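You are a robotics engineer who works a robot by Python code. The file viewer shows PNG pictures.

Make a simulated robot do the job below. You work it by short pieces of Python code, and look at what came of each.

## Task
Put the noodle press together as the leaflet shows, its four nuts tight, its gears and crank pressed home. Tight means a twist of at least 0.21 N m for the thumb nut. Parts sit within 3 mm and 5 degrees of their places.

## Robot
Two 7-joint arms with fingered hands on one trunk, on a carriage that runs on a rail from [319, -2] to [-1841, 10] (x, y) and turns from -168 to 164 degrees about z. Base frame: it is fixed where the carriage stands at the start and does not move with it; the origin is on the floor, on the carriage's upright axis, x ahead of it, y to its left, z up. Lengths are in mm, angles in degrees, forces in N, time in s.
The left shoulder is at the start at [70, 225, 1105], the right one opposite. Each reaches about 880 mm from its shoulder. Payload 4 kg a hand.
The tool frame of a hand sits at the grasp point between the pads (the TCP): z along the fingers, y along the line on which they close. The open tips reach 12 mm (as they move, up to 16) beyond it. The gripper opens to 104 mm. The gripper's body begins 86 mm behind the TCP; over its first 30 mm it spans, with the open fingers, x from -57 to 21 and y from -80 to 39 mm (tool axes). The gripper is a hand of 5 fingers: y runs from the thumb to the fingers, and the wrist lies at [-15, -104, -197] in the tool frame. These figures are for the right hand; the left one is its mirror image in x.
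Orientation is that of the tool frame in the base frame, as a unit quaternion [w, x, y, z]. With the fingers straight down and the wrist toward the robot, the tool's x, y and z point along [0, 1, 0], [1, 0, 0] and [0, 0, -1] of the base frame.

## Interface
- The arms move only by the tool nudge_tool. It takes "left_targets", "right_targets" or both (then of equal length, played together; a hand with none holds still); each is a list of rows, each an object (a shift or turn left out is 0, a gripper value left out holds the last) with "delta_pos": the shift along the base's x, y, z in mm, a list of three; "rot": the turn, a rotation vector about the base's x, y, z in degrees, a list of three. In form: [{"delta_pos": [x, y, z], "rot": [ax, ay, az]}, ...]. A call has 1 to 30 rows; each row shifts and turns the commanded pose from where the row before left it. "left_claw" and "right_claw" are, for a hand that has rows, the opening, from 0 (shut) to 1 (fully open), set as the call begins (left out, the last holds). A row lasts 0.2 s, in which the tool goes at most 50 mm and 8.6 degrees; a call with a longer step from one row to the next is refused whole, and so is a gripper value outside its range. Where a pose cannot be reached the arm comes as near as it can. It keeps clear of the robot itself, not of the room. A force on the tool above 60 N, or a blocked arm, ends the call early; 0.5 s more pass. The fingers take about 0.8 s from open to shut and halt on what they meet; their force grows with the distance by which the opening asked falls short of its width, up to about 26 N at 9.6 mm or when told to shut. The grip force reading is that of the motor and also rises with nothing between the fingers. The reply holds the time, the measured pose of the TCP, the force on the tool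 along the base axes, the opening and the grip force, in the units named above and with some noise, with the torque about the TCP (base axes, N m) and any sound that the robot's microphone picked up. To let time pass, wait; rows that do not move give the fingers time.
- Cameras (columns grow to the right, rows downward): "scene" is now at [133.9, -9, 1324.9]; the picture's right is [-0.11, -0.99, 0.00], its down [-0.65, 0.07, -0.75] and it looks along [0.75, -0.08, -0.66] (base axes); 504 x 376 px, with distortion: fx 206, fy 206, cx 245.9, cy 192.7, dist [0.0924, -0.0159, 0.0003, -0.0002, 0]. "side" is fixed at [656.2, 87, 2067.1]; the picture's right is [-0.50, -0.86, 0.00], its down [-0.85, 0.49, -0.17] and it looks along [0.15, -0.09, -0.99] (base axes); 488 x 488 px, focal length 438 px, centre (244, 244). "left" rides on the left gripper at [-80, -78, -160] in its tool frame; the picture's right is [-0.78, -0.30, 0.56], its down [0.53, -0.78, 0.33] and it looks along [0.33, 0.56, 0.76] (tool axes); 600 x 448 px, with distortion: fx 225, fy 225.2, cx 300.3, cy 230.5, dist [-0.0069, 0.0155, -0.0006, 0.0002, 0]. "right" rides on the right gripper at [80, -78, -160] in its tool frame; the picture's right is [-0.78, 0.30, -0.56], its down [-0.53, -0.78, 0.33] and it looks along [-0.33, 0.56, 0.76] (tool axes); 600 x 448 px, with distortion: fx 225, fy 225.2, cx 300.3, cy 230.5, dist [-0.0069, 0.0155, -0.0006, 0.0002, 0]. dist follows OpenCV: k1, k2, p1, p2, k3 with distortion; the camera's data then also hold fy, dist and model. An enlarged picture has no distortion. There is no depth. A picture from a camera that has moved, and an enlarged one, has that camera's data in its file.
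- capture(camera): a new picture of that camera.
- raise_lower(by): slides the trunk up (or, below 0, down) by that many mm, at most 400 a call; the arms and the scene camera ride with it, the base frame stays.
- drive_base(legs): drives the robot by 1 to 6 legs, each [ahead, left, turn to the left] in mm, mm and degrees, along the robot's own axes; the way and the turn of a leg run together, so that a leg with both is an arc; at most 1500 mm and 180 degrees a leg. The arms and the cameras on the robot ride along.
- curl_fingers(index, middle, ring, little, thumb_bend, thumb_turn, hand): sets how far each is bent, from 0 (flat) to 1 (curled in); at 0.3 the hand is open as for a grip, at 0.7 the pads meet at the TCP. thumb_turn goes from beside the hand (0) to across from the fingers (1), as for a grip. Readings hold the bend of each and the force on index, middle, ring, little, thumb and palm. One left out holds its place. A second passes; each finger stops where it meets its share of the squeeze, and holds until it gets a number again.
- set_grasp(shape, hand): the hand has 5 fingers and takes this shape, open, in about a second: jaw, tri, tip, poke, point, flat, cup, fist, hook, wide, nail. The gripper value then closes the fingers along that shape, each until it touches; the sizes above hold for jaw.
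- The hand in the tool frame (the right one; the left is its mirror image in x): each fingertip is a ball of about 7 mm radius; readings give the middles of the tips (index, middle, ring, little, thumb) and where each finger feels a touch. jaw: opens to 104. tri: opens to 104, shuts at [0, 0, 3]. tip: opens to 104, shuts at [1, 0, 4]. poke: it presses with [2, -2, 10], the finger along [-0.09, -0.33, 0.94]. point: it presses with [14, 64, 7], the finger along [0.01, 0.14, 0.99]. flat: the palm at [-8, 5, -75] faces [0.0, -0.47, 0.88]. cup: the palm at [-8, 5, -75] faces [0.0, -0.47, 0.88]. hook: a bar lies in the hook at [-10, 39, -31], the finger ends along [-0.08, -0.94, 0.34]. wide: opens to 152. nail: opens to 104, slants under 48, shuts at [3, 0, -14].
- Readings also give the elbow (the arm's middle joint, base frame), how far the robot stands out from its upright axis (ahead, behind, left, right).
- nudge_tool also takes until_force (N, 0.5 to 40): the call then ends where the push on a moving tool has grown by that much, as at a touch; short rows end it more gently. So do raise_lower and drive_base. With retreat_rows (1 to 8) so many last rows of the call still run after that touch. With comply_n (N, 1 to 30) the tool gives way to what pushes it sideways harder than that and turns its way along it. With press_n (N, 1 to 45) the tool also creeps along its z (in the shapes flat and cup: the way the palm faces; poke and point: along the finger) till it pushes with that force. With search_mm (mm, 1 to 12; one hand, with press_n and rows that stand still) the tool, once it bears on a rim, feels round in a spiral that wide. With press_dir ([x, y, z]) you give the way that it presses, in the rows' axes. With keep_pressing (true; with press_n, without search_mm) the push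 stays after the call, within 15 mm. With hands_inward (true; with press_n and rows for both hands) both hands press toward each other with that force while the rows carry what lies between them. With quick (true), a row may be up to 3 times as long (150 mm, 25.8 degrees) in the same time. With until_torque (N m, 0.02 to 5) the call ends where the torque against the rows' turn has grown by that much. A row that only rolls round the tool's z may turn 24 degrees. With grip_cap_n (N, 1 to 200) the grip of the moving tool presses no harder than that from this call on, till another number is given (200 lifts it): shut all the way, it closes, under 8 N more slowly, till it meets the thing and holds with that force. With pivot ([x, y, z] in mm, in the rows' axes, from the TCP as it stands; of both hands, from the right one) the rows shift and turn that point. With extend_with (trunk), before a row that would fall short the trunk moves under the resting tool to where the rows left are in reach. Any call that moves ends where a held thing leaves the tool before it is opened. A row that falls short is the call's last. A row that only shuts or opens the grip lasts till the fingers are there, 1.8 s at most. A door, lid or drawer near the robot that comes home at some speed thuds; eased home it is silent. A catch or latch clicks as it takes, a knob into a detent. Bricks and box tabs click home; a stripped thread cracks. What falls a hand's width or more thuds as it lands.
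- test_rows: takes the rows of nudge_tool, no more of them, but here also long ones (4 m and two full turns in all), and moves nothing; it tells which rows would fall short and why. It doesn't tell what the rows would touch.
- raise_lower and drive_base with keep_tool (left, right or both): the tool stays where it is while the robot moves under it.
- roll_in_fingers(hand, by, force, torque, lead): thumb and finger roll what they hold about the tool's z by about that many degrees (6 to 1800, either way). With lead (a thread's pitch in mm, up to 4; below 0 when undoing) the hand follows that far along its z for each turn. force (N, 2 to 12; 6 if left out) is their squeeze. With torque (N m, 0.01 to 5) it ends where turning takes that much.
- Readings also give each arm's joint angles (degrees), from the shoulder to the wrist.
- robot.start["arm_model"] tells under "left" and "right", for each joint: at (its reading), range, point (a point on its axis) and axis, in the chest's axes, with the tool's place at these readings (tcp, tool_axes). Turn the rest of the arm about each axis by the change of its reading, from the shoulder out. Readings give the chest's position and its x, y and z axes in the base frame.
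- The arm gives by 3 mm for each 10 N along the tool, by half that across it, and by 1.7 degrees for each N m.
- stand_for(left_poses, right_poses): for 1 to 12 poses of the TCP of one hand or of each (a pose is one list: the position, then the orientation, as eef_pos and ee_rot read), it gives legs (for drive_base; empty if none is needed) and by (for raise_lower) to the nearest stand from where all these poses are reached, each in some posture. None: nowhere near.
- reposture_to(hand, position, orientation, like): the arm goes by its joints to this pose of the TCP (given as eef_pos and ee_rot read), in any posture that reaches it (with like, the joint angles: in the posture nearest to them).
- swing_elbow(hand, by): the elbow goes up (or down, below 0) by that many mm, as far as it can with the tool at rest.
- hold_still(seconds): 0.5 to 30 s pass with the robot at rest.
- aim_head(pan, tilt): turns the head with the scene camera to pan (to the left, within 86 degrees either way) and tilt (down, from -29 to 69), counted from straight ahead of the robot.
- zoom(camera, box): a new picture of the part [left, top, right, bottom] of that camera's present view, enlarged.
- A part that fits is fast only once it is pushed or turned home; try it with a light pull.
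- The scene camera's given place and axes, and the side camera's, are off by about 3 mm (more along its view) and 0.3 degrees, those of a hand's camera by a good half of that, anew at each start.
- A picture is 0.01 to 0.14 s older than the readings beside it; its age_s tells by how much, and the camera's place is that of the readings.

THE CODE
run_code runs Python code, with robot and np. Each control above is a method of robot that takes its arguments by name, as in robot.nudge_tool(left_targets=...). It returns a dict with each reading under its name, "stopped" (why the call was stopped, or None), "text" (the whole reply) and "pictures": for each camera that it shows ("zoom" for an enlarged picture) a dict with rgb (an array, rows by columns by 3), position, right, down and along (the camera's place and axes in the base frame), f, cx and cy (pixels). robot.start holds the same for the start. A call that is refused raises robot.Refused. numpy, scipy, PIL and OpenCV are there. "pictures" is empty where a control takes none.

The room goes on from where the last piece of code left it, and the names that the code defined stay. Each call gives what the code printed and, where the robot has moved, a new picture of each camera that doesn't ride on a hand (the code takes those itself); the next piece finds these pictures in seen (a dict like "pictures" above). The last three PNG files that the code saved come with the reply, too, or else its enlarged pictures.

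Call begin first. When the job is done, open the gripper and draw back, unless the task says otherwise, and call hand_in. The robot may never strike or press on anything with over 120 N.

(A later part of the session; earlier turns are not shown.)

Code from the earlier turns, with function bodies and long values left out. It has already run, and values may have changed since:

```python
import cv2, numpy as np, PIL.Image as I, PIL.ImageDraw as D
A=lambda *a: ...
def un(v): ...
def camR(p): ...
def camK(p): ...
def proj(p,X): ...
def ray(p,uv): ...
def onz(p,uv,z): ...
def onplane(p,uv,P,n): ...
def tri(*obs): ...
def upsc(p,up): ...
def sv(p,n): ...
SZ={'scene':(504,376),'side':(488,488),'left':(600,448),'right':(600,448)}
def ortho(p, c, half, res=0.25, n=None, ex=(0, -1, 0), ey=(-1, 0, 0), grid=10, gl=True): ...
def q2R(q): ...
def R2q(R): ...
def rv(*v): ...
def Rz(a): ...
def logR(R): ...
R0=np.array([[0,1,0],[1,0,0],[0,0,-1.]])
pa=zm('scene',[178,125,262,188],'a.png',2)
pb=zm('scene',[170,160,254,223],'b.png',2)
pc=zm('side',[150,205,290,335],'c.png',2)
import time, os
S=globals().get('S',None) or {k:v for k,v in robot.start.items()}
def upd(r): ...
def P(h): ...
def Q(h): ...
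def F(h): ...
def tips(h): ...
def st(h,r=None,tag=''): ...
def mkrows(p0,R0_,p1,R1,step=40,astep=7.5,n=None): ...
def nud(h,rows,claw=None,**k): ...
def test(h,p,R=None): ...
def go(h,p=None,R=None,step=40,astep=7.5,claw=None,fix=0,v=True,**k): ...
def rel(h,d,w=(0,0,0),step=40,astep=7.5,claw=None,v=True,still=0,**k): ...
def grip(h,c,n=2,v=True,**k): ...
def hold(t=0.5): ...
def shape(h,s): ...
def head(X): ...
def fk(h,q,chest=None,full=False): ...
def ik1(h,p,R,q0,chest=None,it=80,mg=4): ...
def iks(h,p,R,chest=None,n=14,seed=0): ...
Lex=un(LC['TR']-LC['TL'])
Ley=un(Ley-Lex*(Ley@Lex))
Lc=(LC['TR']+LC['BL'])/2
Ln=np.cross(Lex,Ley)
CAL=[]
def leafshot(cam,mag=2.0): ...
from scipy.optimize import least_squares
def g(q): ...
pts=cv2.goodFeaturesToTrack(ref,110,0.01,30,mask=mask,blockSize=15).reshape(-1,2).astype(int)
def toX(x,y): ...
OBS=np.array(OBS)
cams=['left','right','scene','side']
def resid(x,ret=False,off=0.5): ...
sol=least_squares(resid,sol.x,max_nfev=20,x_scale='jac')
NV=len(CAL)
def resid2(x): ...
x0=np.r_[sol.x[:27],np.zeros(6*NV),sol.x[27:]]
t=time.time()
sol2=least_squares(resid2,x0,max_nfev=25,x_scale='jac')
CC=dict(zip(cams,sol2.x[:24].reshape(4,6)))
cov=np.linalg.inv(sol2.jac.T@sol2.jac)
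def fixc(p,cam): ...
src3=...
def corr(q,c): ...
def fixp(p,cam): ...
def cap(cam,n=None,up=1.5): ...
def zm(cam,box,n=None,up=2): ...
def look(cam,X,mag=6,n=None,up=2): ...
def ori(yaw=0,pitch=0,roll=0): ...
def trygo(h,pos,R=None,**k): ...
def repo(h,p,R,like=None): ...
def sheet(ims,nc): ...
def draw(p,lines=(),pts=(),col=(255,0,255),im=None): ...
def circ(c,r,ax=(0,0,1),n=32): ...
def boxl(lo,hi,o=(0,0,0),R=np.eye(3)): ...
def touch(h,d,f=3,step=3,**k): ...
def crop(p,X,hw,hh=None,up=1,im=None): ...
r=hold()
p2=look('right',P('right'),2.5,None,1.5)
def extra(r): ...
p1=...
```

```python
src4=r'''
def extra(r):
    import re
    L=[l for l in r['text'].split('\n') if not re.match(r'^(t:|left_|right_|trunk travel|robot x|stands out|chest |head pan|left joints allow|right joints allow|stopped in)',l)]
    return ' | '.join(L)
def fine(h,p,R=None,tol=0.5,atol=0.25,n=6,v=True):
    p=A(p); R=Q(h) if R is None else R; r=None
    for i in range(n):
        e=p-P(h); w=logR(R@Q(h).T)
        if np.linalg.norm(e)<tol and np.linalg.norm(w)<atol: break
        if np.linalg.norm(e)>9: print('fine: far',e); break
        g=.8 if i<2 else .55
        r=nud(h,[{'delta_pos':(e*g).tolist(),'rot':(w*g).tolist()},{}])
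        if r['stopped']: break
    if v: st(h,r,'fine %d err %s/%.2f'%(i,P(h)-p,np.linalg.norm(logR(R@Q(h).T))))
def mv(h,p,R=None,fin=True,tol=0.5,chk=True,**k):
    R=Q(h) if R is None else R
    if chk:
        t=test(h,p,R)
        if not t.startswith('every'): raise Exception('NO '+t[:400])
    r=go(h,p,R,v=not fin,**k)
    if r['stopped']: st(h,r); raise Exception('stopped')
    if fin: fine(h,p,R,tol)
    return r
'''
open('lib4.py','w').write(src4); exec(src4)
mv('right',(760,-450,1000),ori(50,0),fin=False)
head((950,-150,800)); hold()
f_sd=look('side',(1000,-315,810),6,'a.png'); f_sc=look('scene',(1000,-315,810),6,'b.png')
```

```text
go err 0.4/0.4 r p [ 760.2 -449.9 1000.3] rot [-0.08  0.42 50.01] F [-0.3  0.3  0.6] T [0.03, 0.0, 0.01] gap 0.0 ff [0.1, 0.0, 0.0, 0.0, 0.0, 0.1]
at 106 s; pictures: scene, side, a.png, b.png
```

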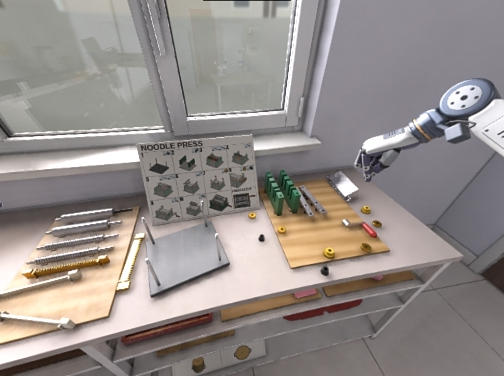

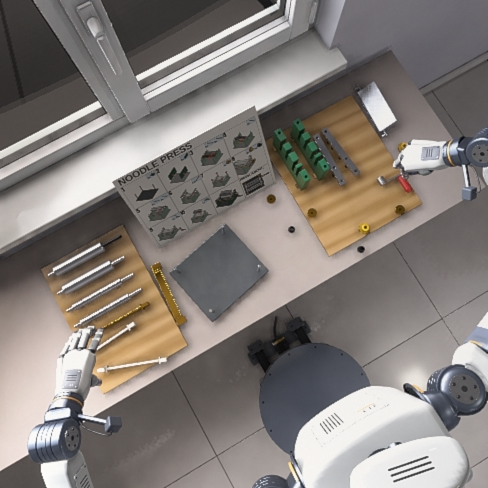

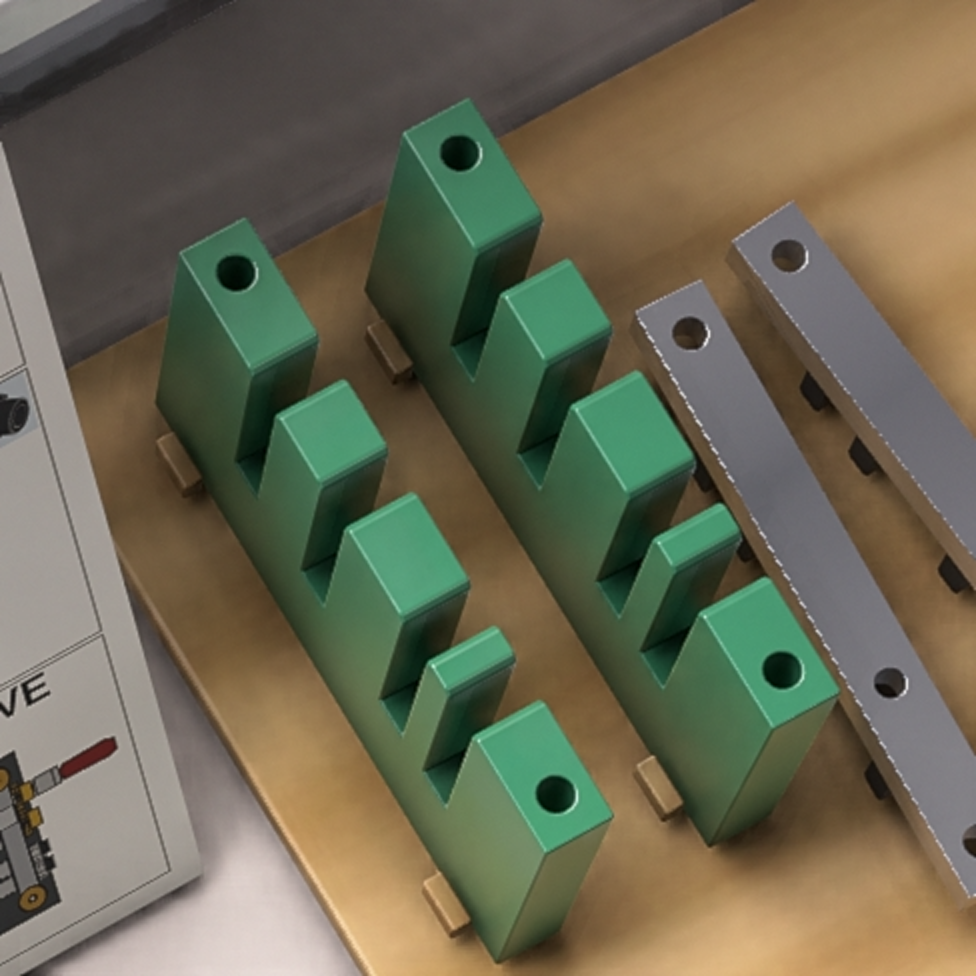

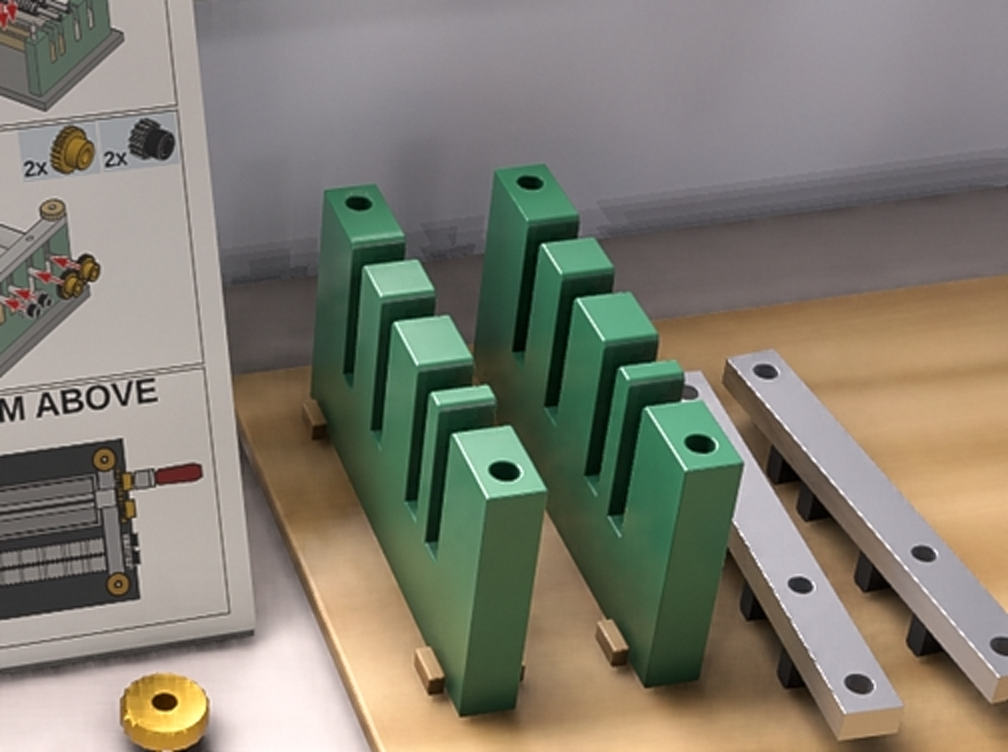

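```python
M={}
for nm,a,b in [('F1f',(556,793),(504,470.5)),('F1b',(237,272),(358,203)),('F2f',(783,669),(699,443)),('F2b',(461,152),(530,182)),
 ('F1 botcorner',(498,962),(460,716)),('F1 topcorner',(546,853),(486,499)),('F1 topcornerR',(612,818),(546,491)),('slot1 bot f',(447,804),(434,559)),('slot4 bot f',(258,498),(351,387)),('C2 far',(790,255),(765,371)),('C2 mid',(0,0),(923,553)),('C1 mid',(891,682),(799,584))]:
    M[nm],e=tri((f_sd,a),(f_sc,b)); print(nm,M[nm],e)
print(np.linalg.norm(M['F1f']-M['F1b']))
zt=(M['F1f'][2]+M['F1b'][2])/2
ortho(f_sd,(1000,-310,zt),(65,105),0.2,'a.png',grid=10)
head((820,70,800)); hold()
s_sd=look('side',(815,80,830),4.5,'b.png'); s_sc=look('scene',(815,80,820),4.5,'c.png')
```

```text
F1f [ 916.46 -276.9   844.83] [0.1 0.1]
F1b [1071.93 -278.85  844.79] [0.25 0.25]
F2f [ 915.54 -341.66  844.98] [0.21 0.21]
F2b [1071.09 -343.86  844.9 ] [0.13 0.13]
F1 botcorner [ 905.05 -267.54  750.66] [0.13 0.13]
F1 topcorner [ 904.66 -266.75  844.8 ] [0.13 0.13]
F1 topcornerR [ 904.07 -285.69  844.89] [0.19 0.19]
slot1 bot f [ 939.83 -267.22  790.08] [0.41 0.41]
slot4 bot f [1034.38 -267.82  791.34] [0.1 0.1]
C2 far [1025.86 -427.2   778.04] [0.18 0.18]
C2 mid [1163.84 -438.94  627.18] [144.09 144.09]
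C1 mid [ 912.82 -387.22  778.56] [0.29 0.29]
155.49002829335384
at 113 s; pictures: scene, side, a.png, b.png, c.png
```

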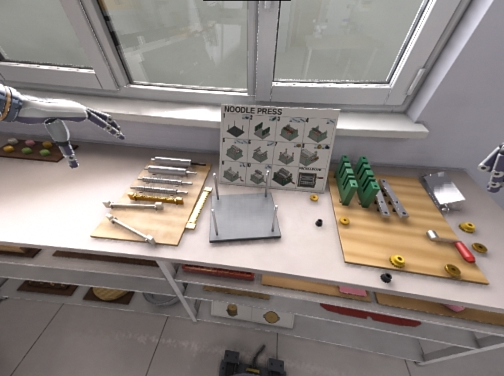

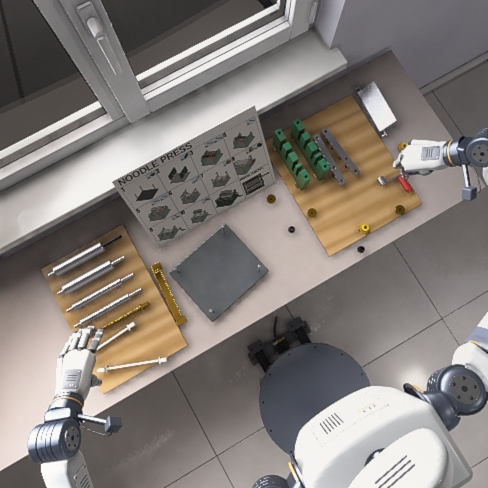

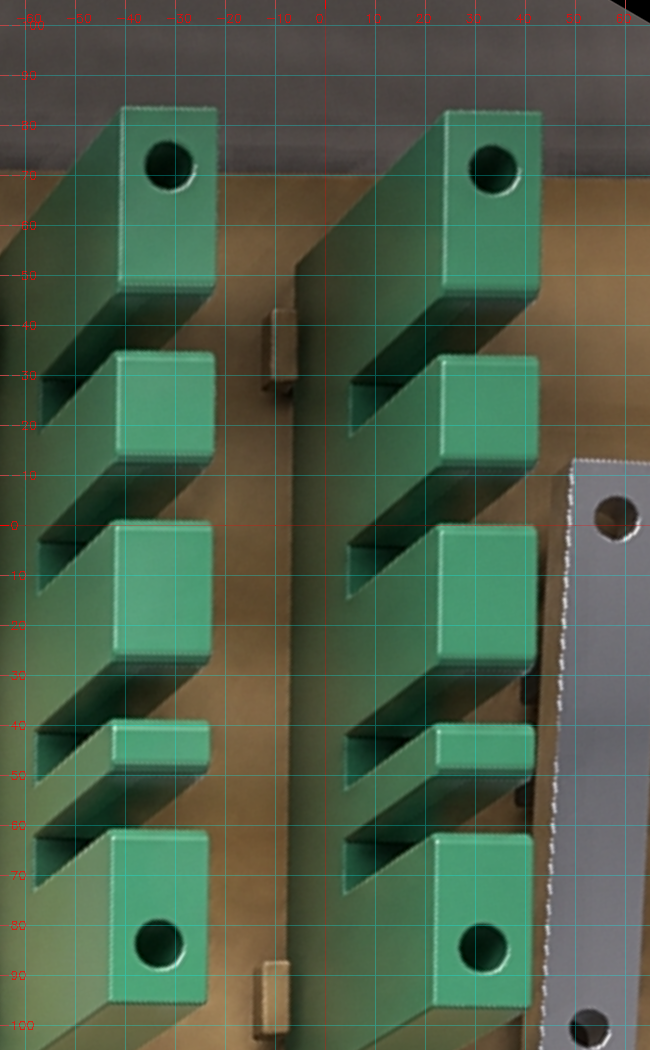

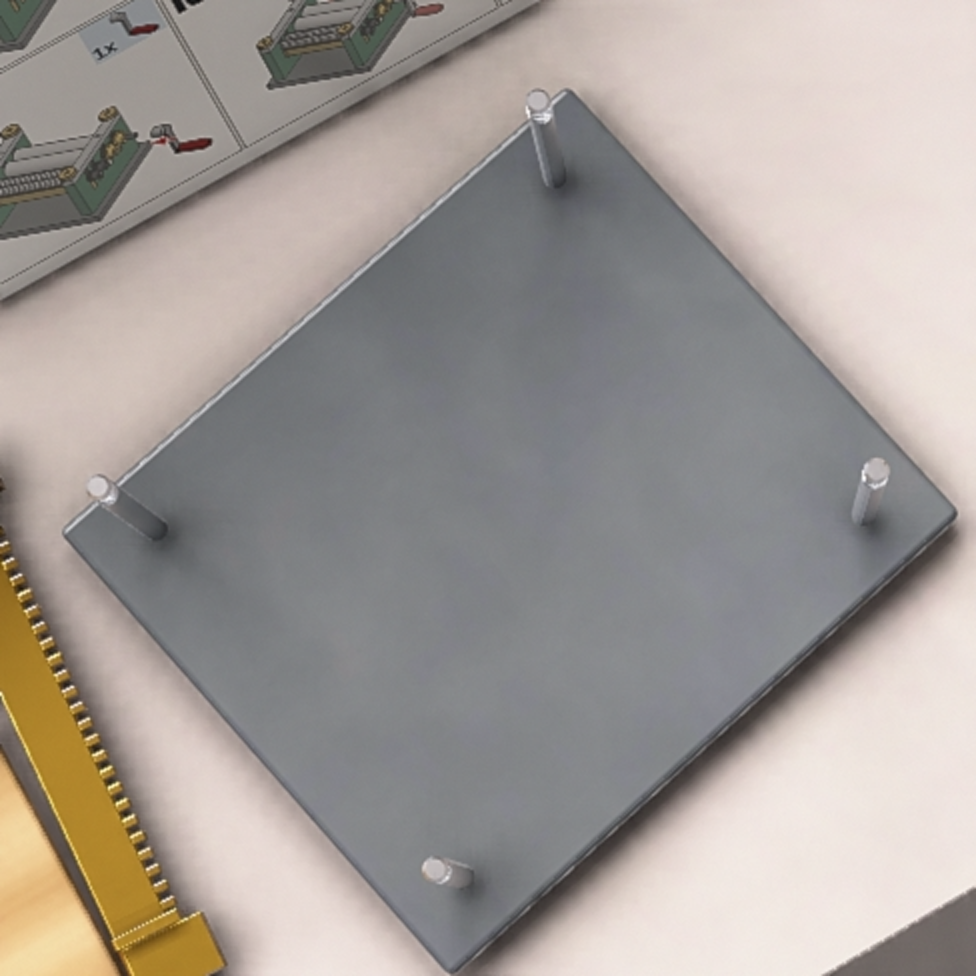

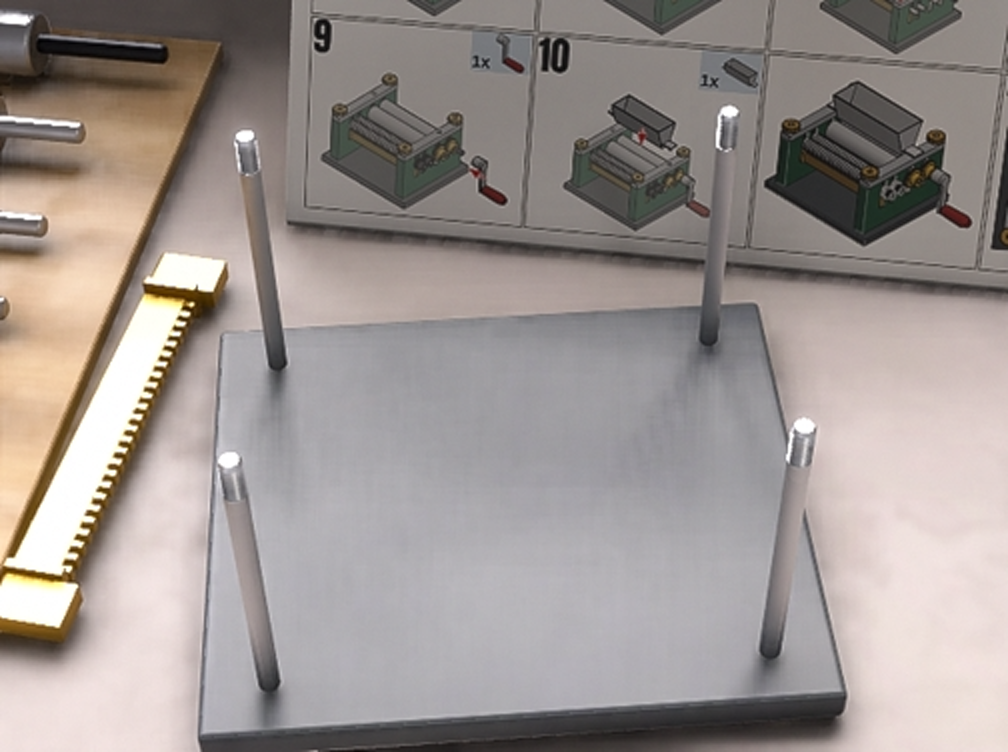

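```python
for nm,a,b in [('FL',(434,868),(229.5,459.5)),('FR',(876,469),(804.5,425.5)),('BL',(98,486),(245,135)),('BR',(538,101),(729,111.5)),
  ('FLb',(462,877),(269,684)),('FRb',(863,515),(770.5,651)),('BLb',(156,530),(277.5,364)),('BRb',(555,177),(708.5,340))]:
    M[nm],e=tri((s_sd,a),(s_sc,b)); print(nm,M[nm],e)
O=(M['FL']+M['FR']+M['BL']+M['BR'])/4
ex=(M['BL']+M['BR']-M['FL']-M['FR'])/2; ey=(M['FL']+M['BL']-M['FR']-M['BR'])/2
print(O,np.linalg.norm(ex),np.linalg.norm(ey),np.degrees(np.arctan2(ex[1],ex[0])),np.degrees(np.arctan2(-ey[0],ey[1])))
for yaw in(90,):
  for h,p,R in [('right',(990,-342.7,825),ori(89.3)),('right',(990,-342.7,960),ori(89.3)),('right',(735+60,168,980),ori(102)),('right',(795,168,830),ori(102)),('right',(830,-8,980),ori(102)),('right',(830,-8,830),ori(102))]:
    s=iks(h,p,R,n=8); print(p,[(round(o[0]),o[1].round(),o[2].round()) for o in s[:1]]); print(test(h,p,R)[:150])
```

```text
FL [718.56 151.86 878.54] [0.04 0.04]
FR [755.75 -24.08 878.59] [0.03 0.03]
BL [870.38 183.94 879.28] [0.03 0.03]
BR [907.44   8.38 878.96] [0.01 0.01]
FLb [718.22 152.04 755.03] [0.01 0.01]
FRb [755.27 -24.15 755.58] [0.3 0.3]
BLb [870.2  184.14 756.03] [0.08 0.08]
BRb [908.05   8.1  755.19] [0.2 0.2]
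[813.03  80.02 878.84] 155.14784731342627 179.62520478276141 12.004402927741216 11.928666370189799
(990, -342.7, 825) []
right hand would fall short: row 1 (row 1: joint 4 at its end (1 is at the shoulder); short by 97.0 mm and 12.0 degrees; no clear posture reaches the 
(990, -342.7, 960) []
right hand would fall short: row 1 (row 1: the arm is stretched; short by 83.0 mm and 13.0 degrees; no clear posture reaches the last pose from here; 
(795, 168, 980) [(17, array([ 87.,  -6., -68.,  51., 100., -80., -46.]), array([ 635., -172., 1097.]))]
every row is in reach
right fingertips at the last pose, as now bent (base frame): [[792.0, 163.0, 977.0], [803.0, 167.0, 1027.0], [820.0, 166.0, 1035
(795, 168, 830) [(18, array([ 74.,  -5., -74.,  51.,  95., -69., -54.]), array([ 624., -175., 1018.]))]
every row is in reach
right fingertips at the last pose, as now bent (base frame): [[792.0, 163.0, 827.0], [803.0, 167.0, 877.0], [820.0, 166.0, 885.0
(830, -8, 980) [(28, array([ 84.,  16., -65.,  63., 105., -87., -55.]), array([ 630., -302., 1082.]))]
every row is in reach
right fingertips at the last pose, as now bent (base frame): [[827.0, -13.0, 977.0], [838.0, -9.0, 1027.0], [855.0, -10.0, 1035.
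(830, -8, 830) [(39, array([ 72.,  17., -70.,  62., 101., -76., -63.]), array([ 616., -306., 1011.]))]
every row is in reach
right fingertips at the last pose, as now bent (base frame): [[827.0, -13.0, 827.0], [838.0, -9.0, 877.0], [855.0, -10.0, 885.0]
at 118 s; pictures: scene, side
```

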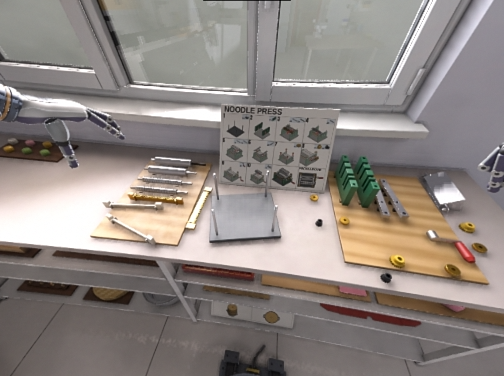

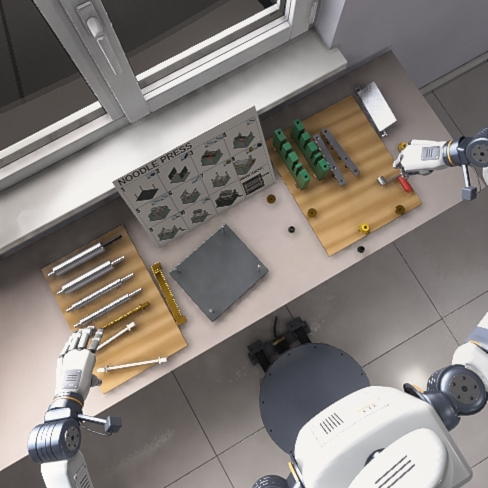

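```python
PO=A(813.03,80.02,755.4); PY=11.97
def W(x,y,z=0): return PO+Rz(PY)@A(x,y,z)
def Wi(X): return (A(X)-PO)@Rz(PY)
r=upd(robot.drive_base(legs=[[80,0,0],[0,0,15]])); print(S['robot x, y, heading'],r['stopped'],extra(r))
shape('right','tri'); print(S['right_fingertips'])
for c in (0.5,0.35,0.25,0.18,0.35):
    grip('right',c,3,v=False); print(c,S['right_finger_gap'],S['right_fingertips'])
for h,p,R in [('right',(990,-342.7,820),ori(89.3)),('right',(990,-342.7,960),ori(89.3)),('right',(735+60,168,980),ori(102)),('right',(795,168,830),ori(102)),('right',(830,-8,980),ori(102)),('right',(830,-8,830),ori(102))]:
    s=iks(h,p,R,n=4); print(p,[(round(o[0]),o[1].round(),o[2].round()) for o in s[:1]]); print(test(h,p,R)[:100].split('\n')[0])
```

```text
[311.3, 0.7, 14.5] None 
tri r p [ 936.7 -301.9  999.1] rot [-0.17  0.   64.59] F [-0.6  0.5  0.4] T [-0.01, -0.02, -0.02] gap 97.7 ff [0.0, 0.0, 0.1, 0.0, 0.0, 0.0]  
[[5.6, 56.2, 3.9], [-9.0, 57.2, 3.9], [-24.4, -7.0, -55.5], [-36.1, -7.8, -61.4], [-0.3, -56.3, 3.1]]
0.5 51.2 [[7.3, 32.7, 3.7], [-9.4, 33.0, 4.0], [-24.6, -6.8, -54.8], [-36.1, -7.8, -61.4], [0.3, -33.0, 2.5]]
0.35 35.4 [[8.8, 25.4, 4.2], [-8.8, 25.6, 3.4], [-24.6, -6.8, -54.8], [-36.1, -7.8, -61.4], [0.4, -25.7, 3.3]]
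0.25 27.6 [[8.1, 20.4, 4.3], [-9.5, 19.7, 4.1], [-25.8, -6.9, -55.9], [-36.1, -7.8, -61.4], [-0.5, -23.1, 2.9]]
0.18 17.2 [[9.1, 15.7, 3.3], [-9.3, 15.5, 3.8], [-25.2, -6.7, -54.7], [-35.8, -8.2, -61.3], [-0.1, -17.4, 4.1]]
0.35 34.5 [[9.1, 25.2, 4.8], [-9.3, 24.7, 4.0], [-25.2, -6.7, -54.7], [-35.8, -8.2, -61.3], [0.1, -26.5, 3.0]]
(990, -342.7, 820) [(27, array([ 67.,  57., -62.,  45., 112., -88., -92.]), array([ 685., -423., 1037.]))]
every row is in reach
(990, -342.7, 960) [(14, array([  81.,   58.,  -58.,   47.,  107., -101.,  -81.]), array([ 692., -425., 1086.]))]
every row is in reach
(795, 168, 980) [(40, array([ 82.,  22., -67.,  92.,  95., -75., -19.]), array([ 772., -227., 1069.]))]
every row is in reach
(795, 168, 830) [(46, array([ 69.,  23., -75.,  92.,  86., -63., -25.]), array([ 755., -241.,  995.]))]
every row is in reach
(830, -8, 980) [(34, array([ 77.,  47., -60., 102., 106., -81., -34.]), array([ 727., -372., 1062.]))]
every row is in reach
(830, -8, 830) [(43, array([ 64.,  49., -68., 101.,  98., -66., -43.]), array([ 706., -384., 1007.]))]
every row is in reach
at 131 s; pictures: scene, side
```

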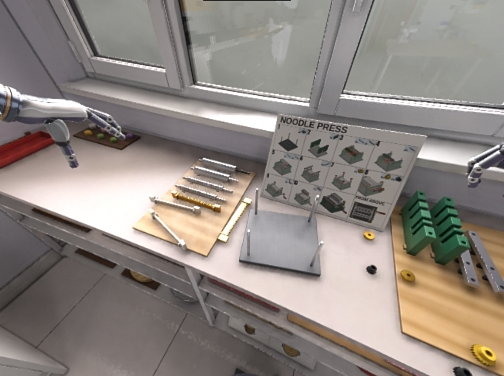

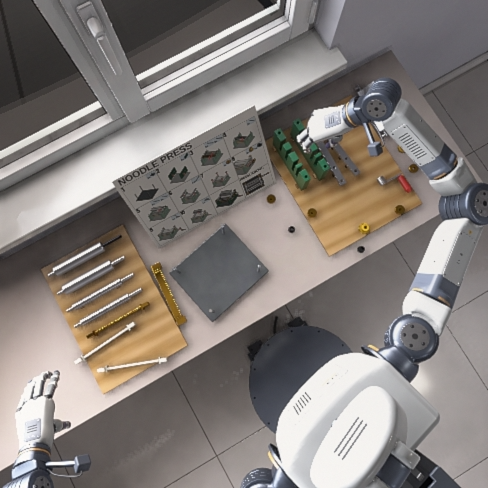

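```python
def frame_lines(o,R):
    # o: front hole at the top; R: x toward the back hole, z up
    L=[]
    for a,b in [(-11.8,22.9),(33.7,44.9),(55.7,84.9),(95.7,118.9),(129.7,167.3)]:
        L.append([o+R@A(*v) for v in [(a,-9.6,0),(b,-9.6,0),(b,9.6,0),(a,9.6,0),(a,-9.6,0)]])
    for s in(-9.6,9.6): L.append([o+R@A(*v) for v in [(-11.8,s,0),(-11.8,s,-94),(167.3,s,-94),(167.3,s,0)]])
    L.append([o+R@A(-11.8,-9.6,-94),o+R@A(-11.8,9.6,-94)])
    L+= [circ(o,5,R[:,2]),circ(o+R@A(155.4,0,0),5,R[:,2])]
    return L
RF=Rz(-0.77)
head((990,-300,830))
gp=M['F2f']+RF@A(72.5,0,-25)
mv('right',gp+A(0,0,65),ori(90-0.77),claw=0.38)
p=look('right',gp+A(-10,20,10),2,None,2); sv(draw(p,frame_lines(M['F2f'],RF)+frame_lines(M['F1f'],RF)),'a.png')
p=look('scene',gp+A(0,0,30),4,None,2); sv(draw(p,frame_lines(M['F2f'],RF)+frame_lines(M['F1f'],RF)+[circ(t,7,p['along']) for t in tips('right')[[0,1,4]]]),'b.png')
```

```text
fine 5 err [ 0.07  0.04 -0.18]/0.37 r p [ 988.1 -342.6  884.8] rot [-0.09  0.27 88.97] F [-0.5 -0.6  0.9] T [-0.02, 0.0, -0.02] gap 38.2 ff [0.0, 0.1, 0.0, 0.0, 0.1, 0.0]
at 137 s; pictures: scene, side, a.png, b.png
```

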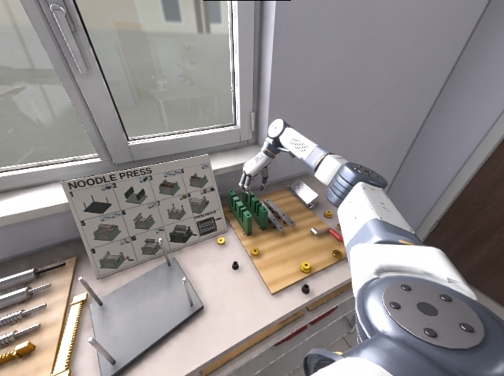

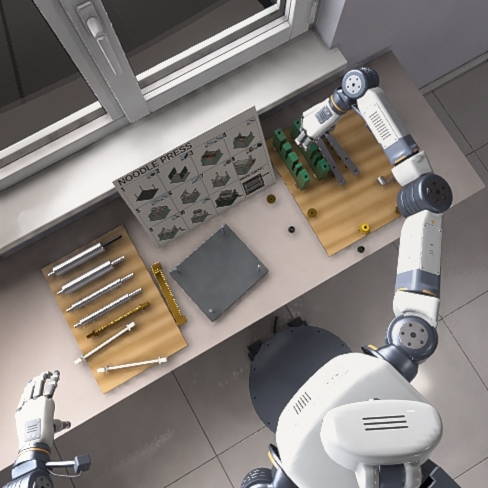

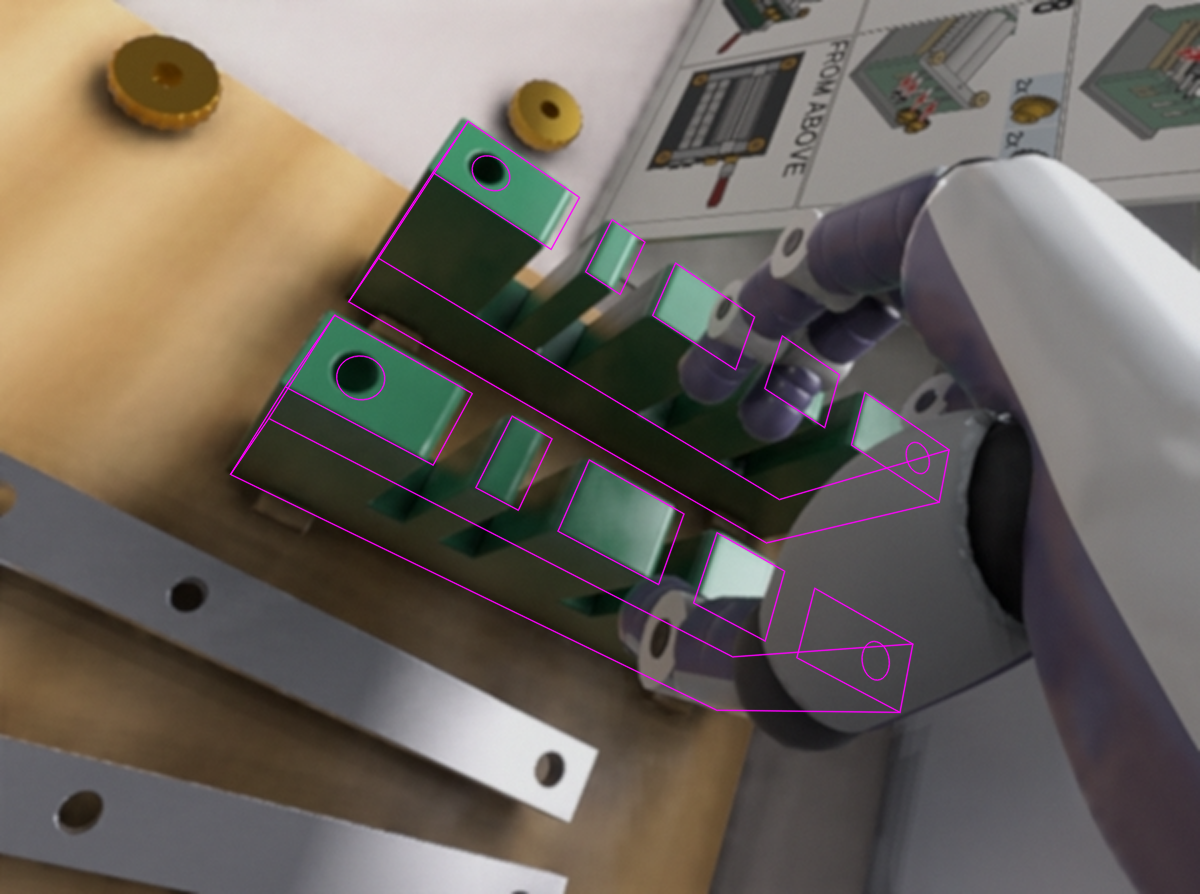

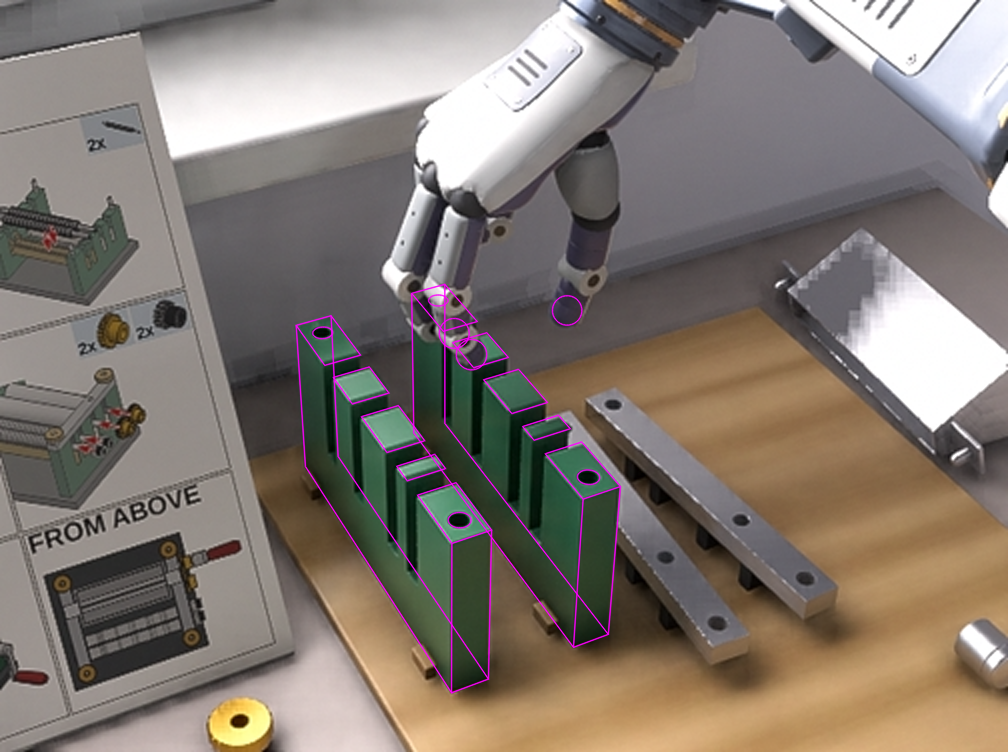

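```python
grip('right',0.32,2,v=False)
r=go('right',gp+A(0,0,30),step=20); fine('right',gp+A(0,0,30),ori(89.23),tol=.8)
r=go('right',gp+A(0,0,1),step=6,until_force=4); fine('right',gp,ori(89.23))
grip('right',0.0,5); print(S['right_fingertips'])
r=rel('right',(0,0,20),step=5,still=3); print(S['right_fingertips'])
p=look('scene',gp+A(0,0,0),5,None,2); sv(draw(p,frame_lines(M['F2f']+P('right')-gp,RF)),'b.png')
```

```text
go err 1.5/0.0 r p [ 986.5 -342.7  850.2] rot [-0.09  0.27 88.97] F [-0.2 -0.4 -0.1] T [-0.04, -0.01, 0.01] gap 32.1 ff [0.1, 0.0, 0.0, 0.0, 0.0, 0.0]  
fine 3 err [ 0.17 -0.16  0.12]/0.17 r p [ 988.2 -342.8  850.1] rot [-0.18  0.   89.2 ] F [-1.2 -0.3  0.9] T [0.02, -0.04, 0.04] gap 32.1 ff [0.1, 0.0, 0.1, 0.1, 0.0, 0.1]  
go err 1.0/0.1 r p [ 987.3 -342.9  820.4] rot [-0.27 -0.09 89.2 ] F [ 0.6  0.3 -1. ] T [0.04, 0.01, 0.02] gap 32.1 ff [0.0, 0.0, 0.1, 0.1, 0.1, 0.1]  
fine 5 err [0.97 1.44 1.02]/0.40 r p [ 989.  -341.2  821. ] rot [-0.09 -0.27 89.54] F [ 0.  -0.8  0.6] T [0.04, 0.03, 0.02] gap 32.3 ff [0.1, 0.8, 0.0, 0.0, 0.1, 0.0]  
grip r p [ 989.3 -341.4  819.5] rot [ 0.   -0.18 89.43] F ('mean', [0.38, 0.85, 0.23]) T [0.01, -0.02, -0.15] gap 10.4 ff [16.8, 9.9, 0.0, 0.1, 25.4, 0.1]  
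[[10.5, 11.8, 4.9], [-7.5, 13.0, 4.3], [-25.0, -6.1, -65.0], [-36.2, -5.9, -69.2], [1.7, -16.5, 3.3]]
rel r p [ 989.2 -341.1  840.1] rot [ 0.36  0.   89.31] F ('mean', [-0.14, -0.15, -7.1]) T [0.06, -0.01, -0.02] gap 11.2 ff [16.6, 9.4, 0.0, 0.0, 23.8, 0.0]  
[[3.8, 12.8, 3.7], [-7.8, 12.4, 3.5], [-25.4, -3.8, -65.2], [-36.1, -4.9, -71.2], [2.3, -16.7, 3.1]]
at 151 s; pictures: scene, side, b.png
```

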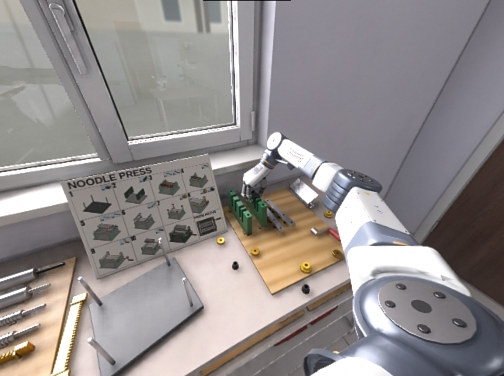

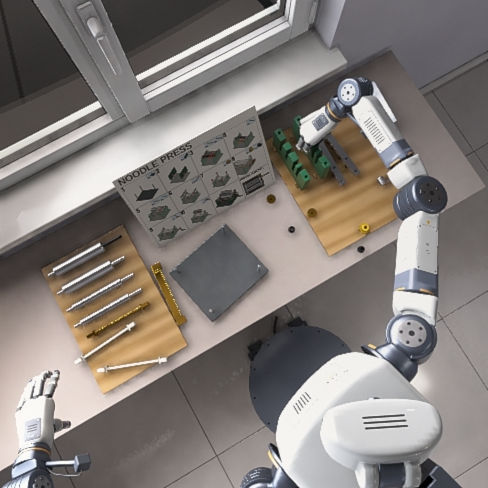

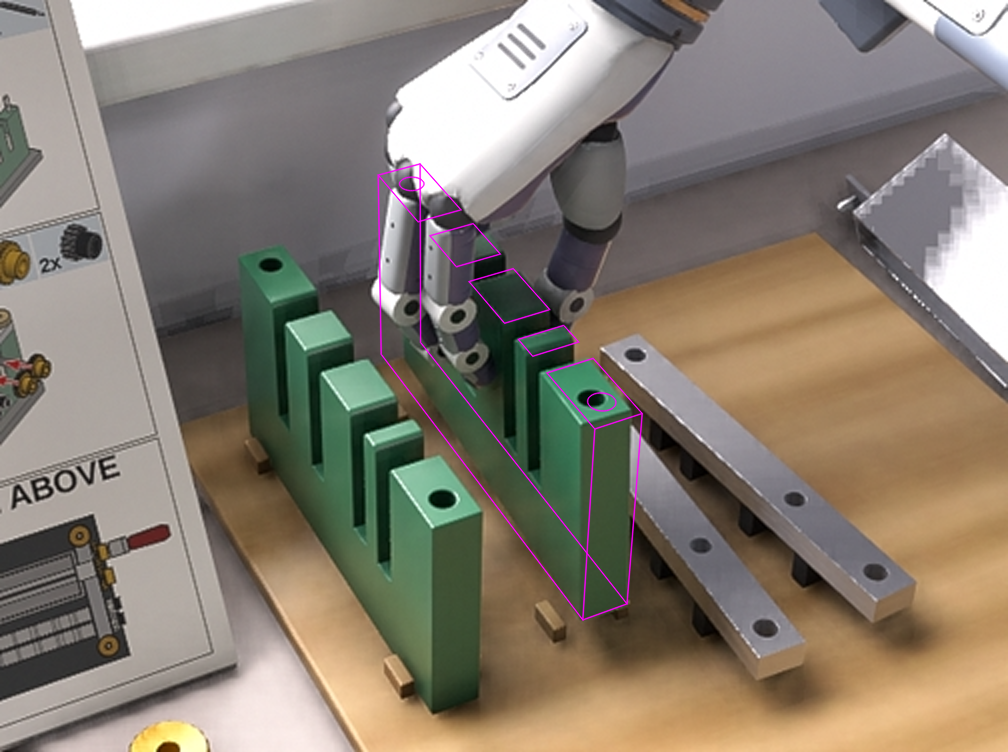

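```python
def hand_T(h): return P(h),Q(h)
go('right',(985,-342,900),ori(89.3),step=12)
go('right',(940,-342,960),ori(89.3),step=15)
go('right',(830,-330,990),ori(95),step=20)
tgt=W(-77.7+72.5,89.85,0); tgt[2]=878.8+69+25
mv('right',tgt,ori(90+PY),step=20,fin=False); head(tgt-A(0,0,50)); hold(1); st('right'); print(S['right_fingertips'])
o=P('right')+Rz(PY)@A(-72.5,0,25)
h_sd=look('side',o+A(70,15,-40),6); h_sc=look('scene',o+A(60,15,-50),3.2,None,2.4); h_r=look('right',o+A(40,0,-40),2,None,2)
sv(h_sd,'a.png');sv(h_sc,'b.png');sv(h_r,'c.png')
```

```text
go err 0.6/0.2 r p [ 984.8 -342.6  900. ] rot [-0.18  0.   89.31] F [ 0.6  0.7 -7.1] T [0.0, 0.04, -0.03] gap 11.7 ff [13.8, 11.6, 0.1, 0.0, 24.7, 0.0]  
go err 1.2/0.2 r p [ 939.7 -341.9  958.8] rot [-0.18  0.   89.31] F [ 1.   0.3 -7.5] T [0.03, 0.06, 0.0] gap 9.7 ff [10.3, 13.6, 0.0, 0.0, 23.0, 0.1]  
go err 2.2/0.4 r p [ 830.3 -330.6  992.1] rot [ 0.27  0.27 94.81] F [-0.3 -0.3 -7.4] T [0.06, 0.03, 0.01] gap 9.4 ff [13.0, 10.4, 0.1, 0.1, 22.7, 0.1]  
go err 3.3/0.5 r p [789.8 168.8 970.2] rot [  0.28  -0.28 102.29] F [ 0.1  0.7 -7. ] T [0.03, 0.0, -0.01] gap 9.3 ff [12.2, 11.6, 0.1, 0.0, 23.3, 0.1]  
 r p [789.3 168.  970.2] rot [ -0.09   0.09 102.4 ] F [ 1.  -0.5 -8.3] T [0.05, 0.0, 0.0] gap 9.1 ff [12.3, 11.4, 0.0, 0.0, 23.1, 0.0]  
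[[8.2, 11.7, 4.8], [-8.7, 12.7, 4.4], [-25.4, -3.8, -65.2], [-36.1, -4.9, -71.2], [0.2, -16.3, 3.6]]
at 164 s; pictures: scene, side, a.png, b.png, c.png
```

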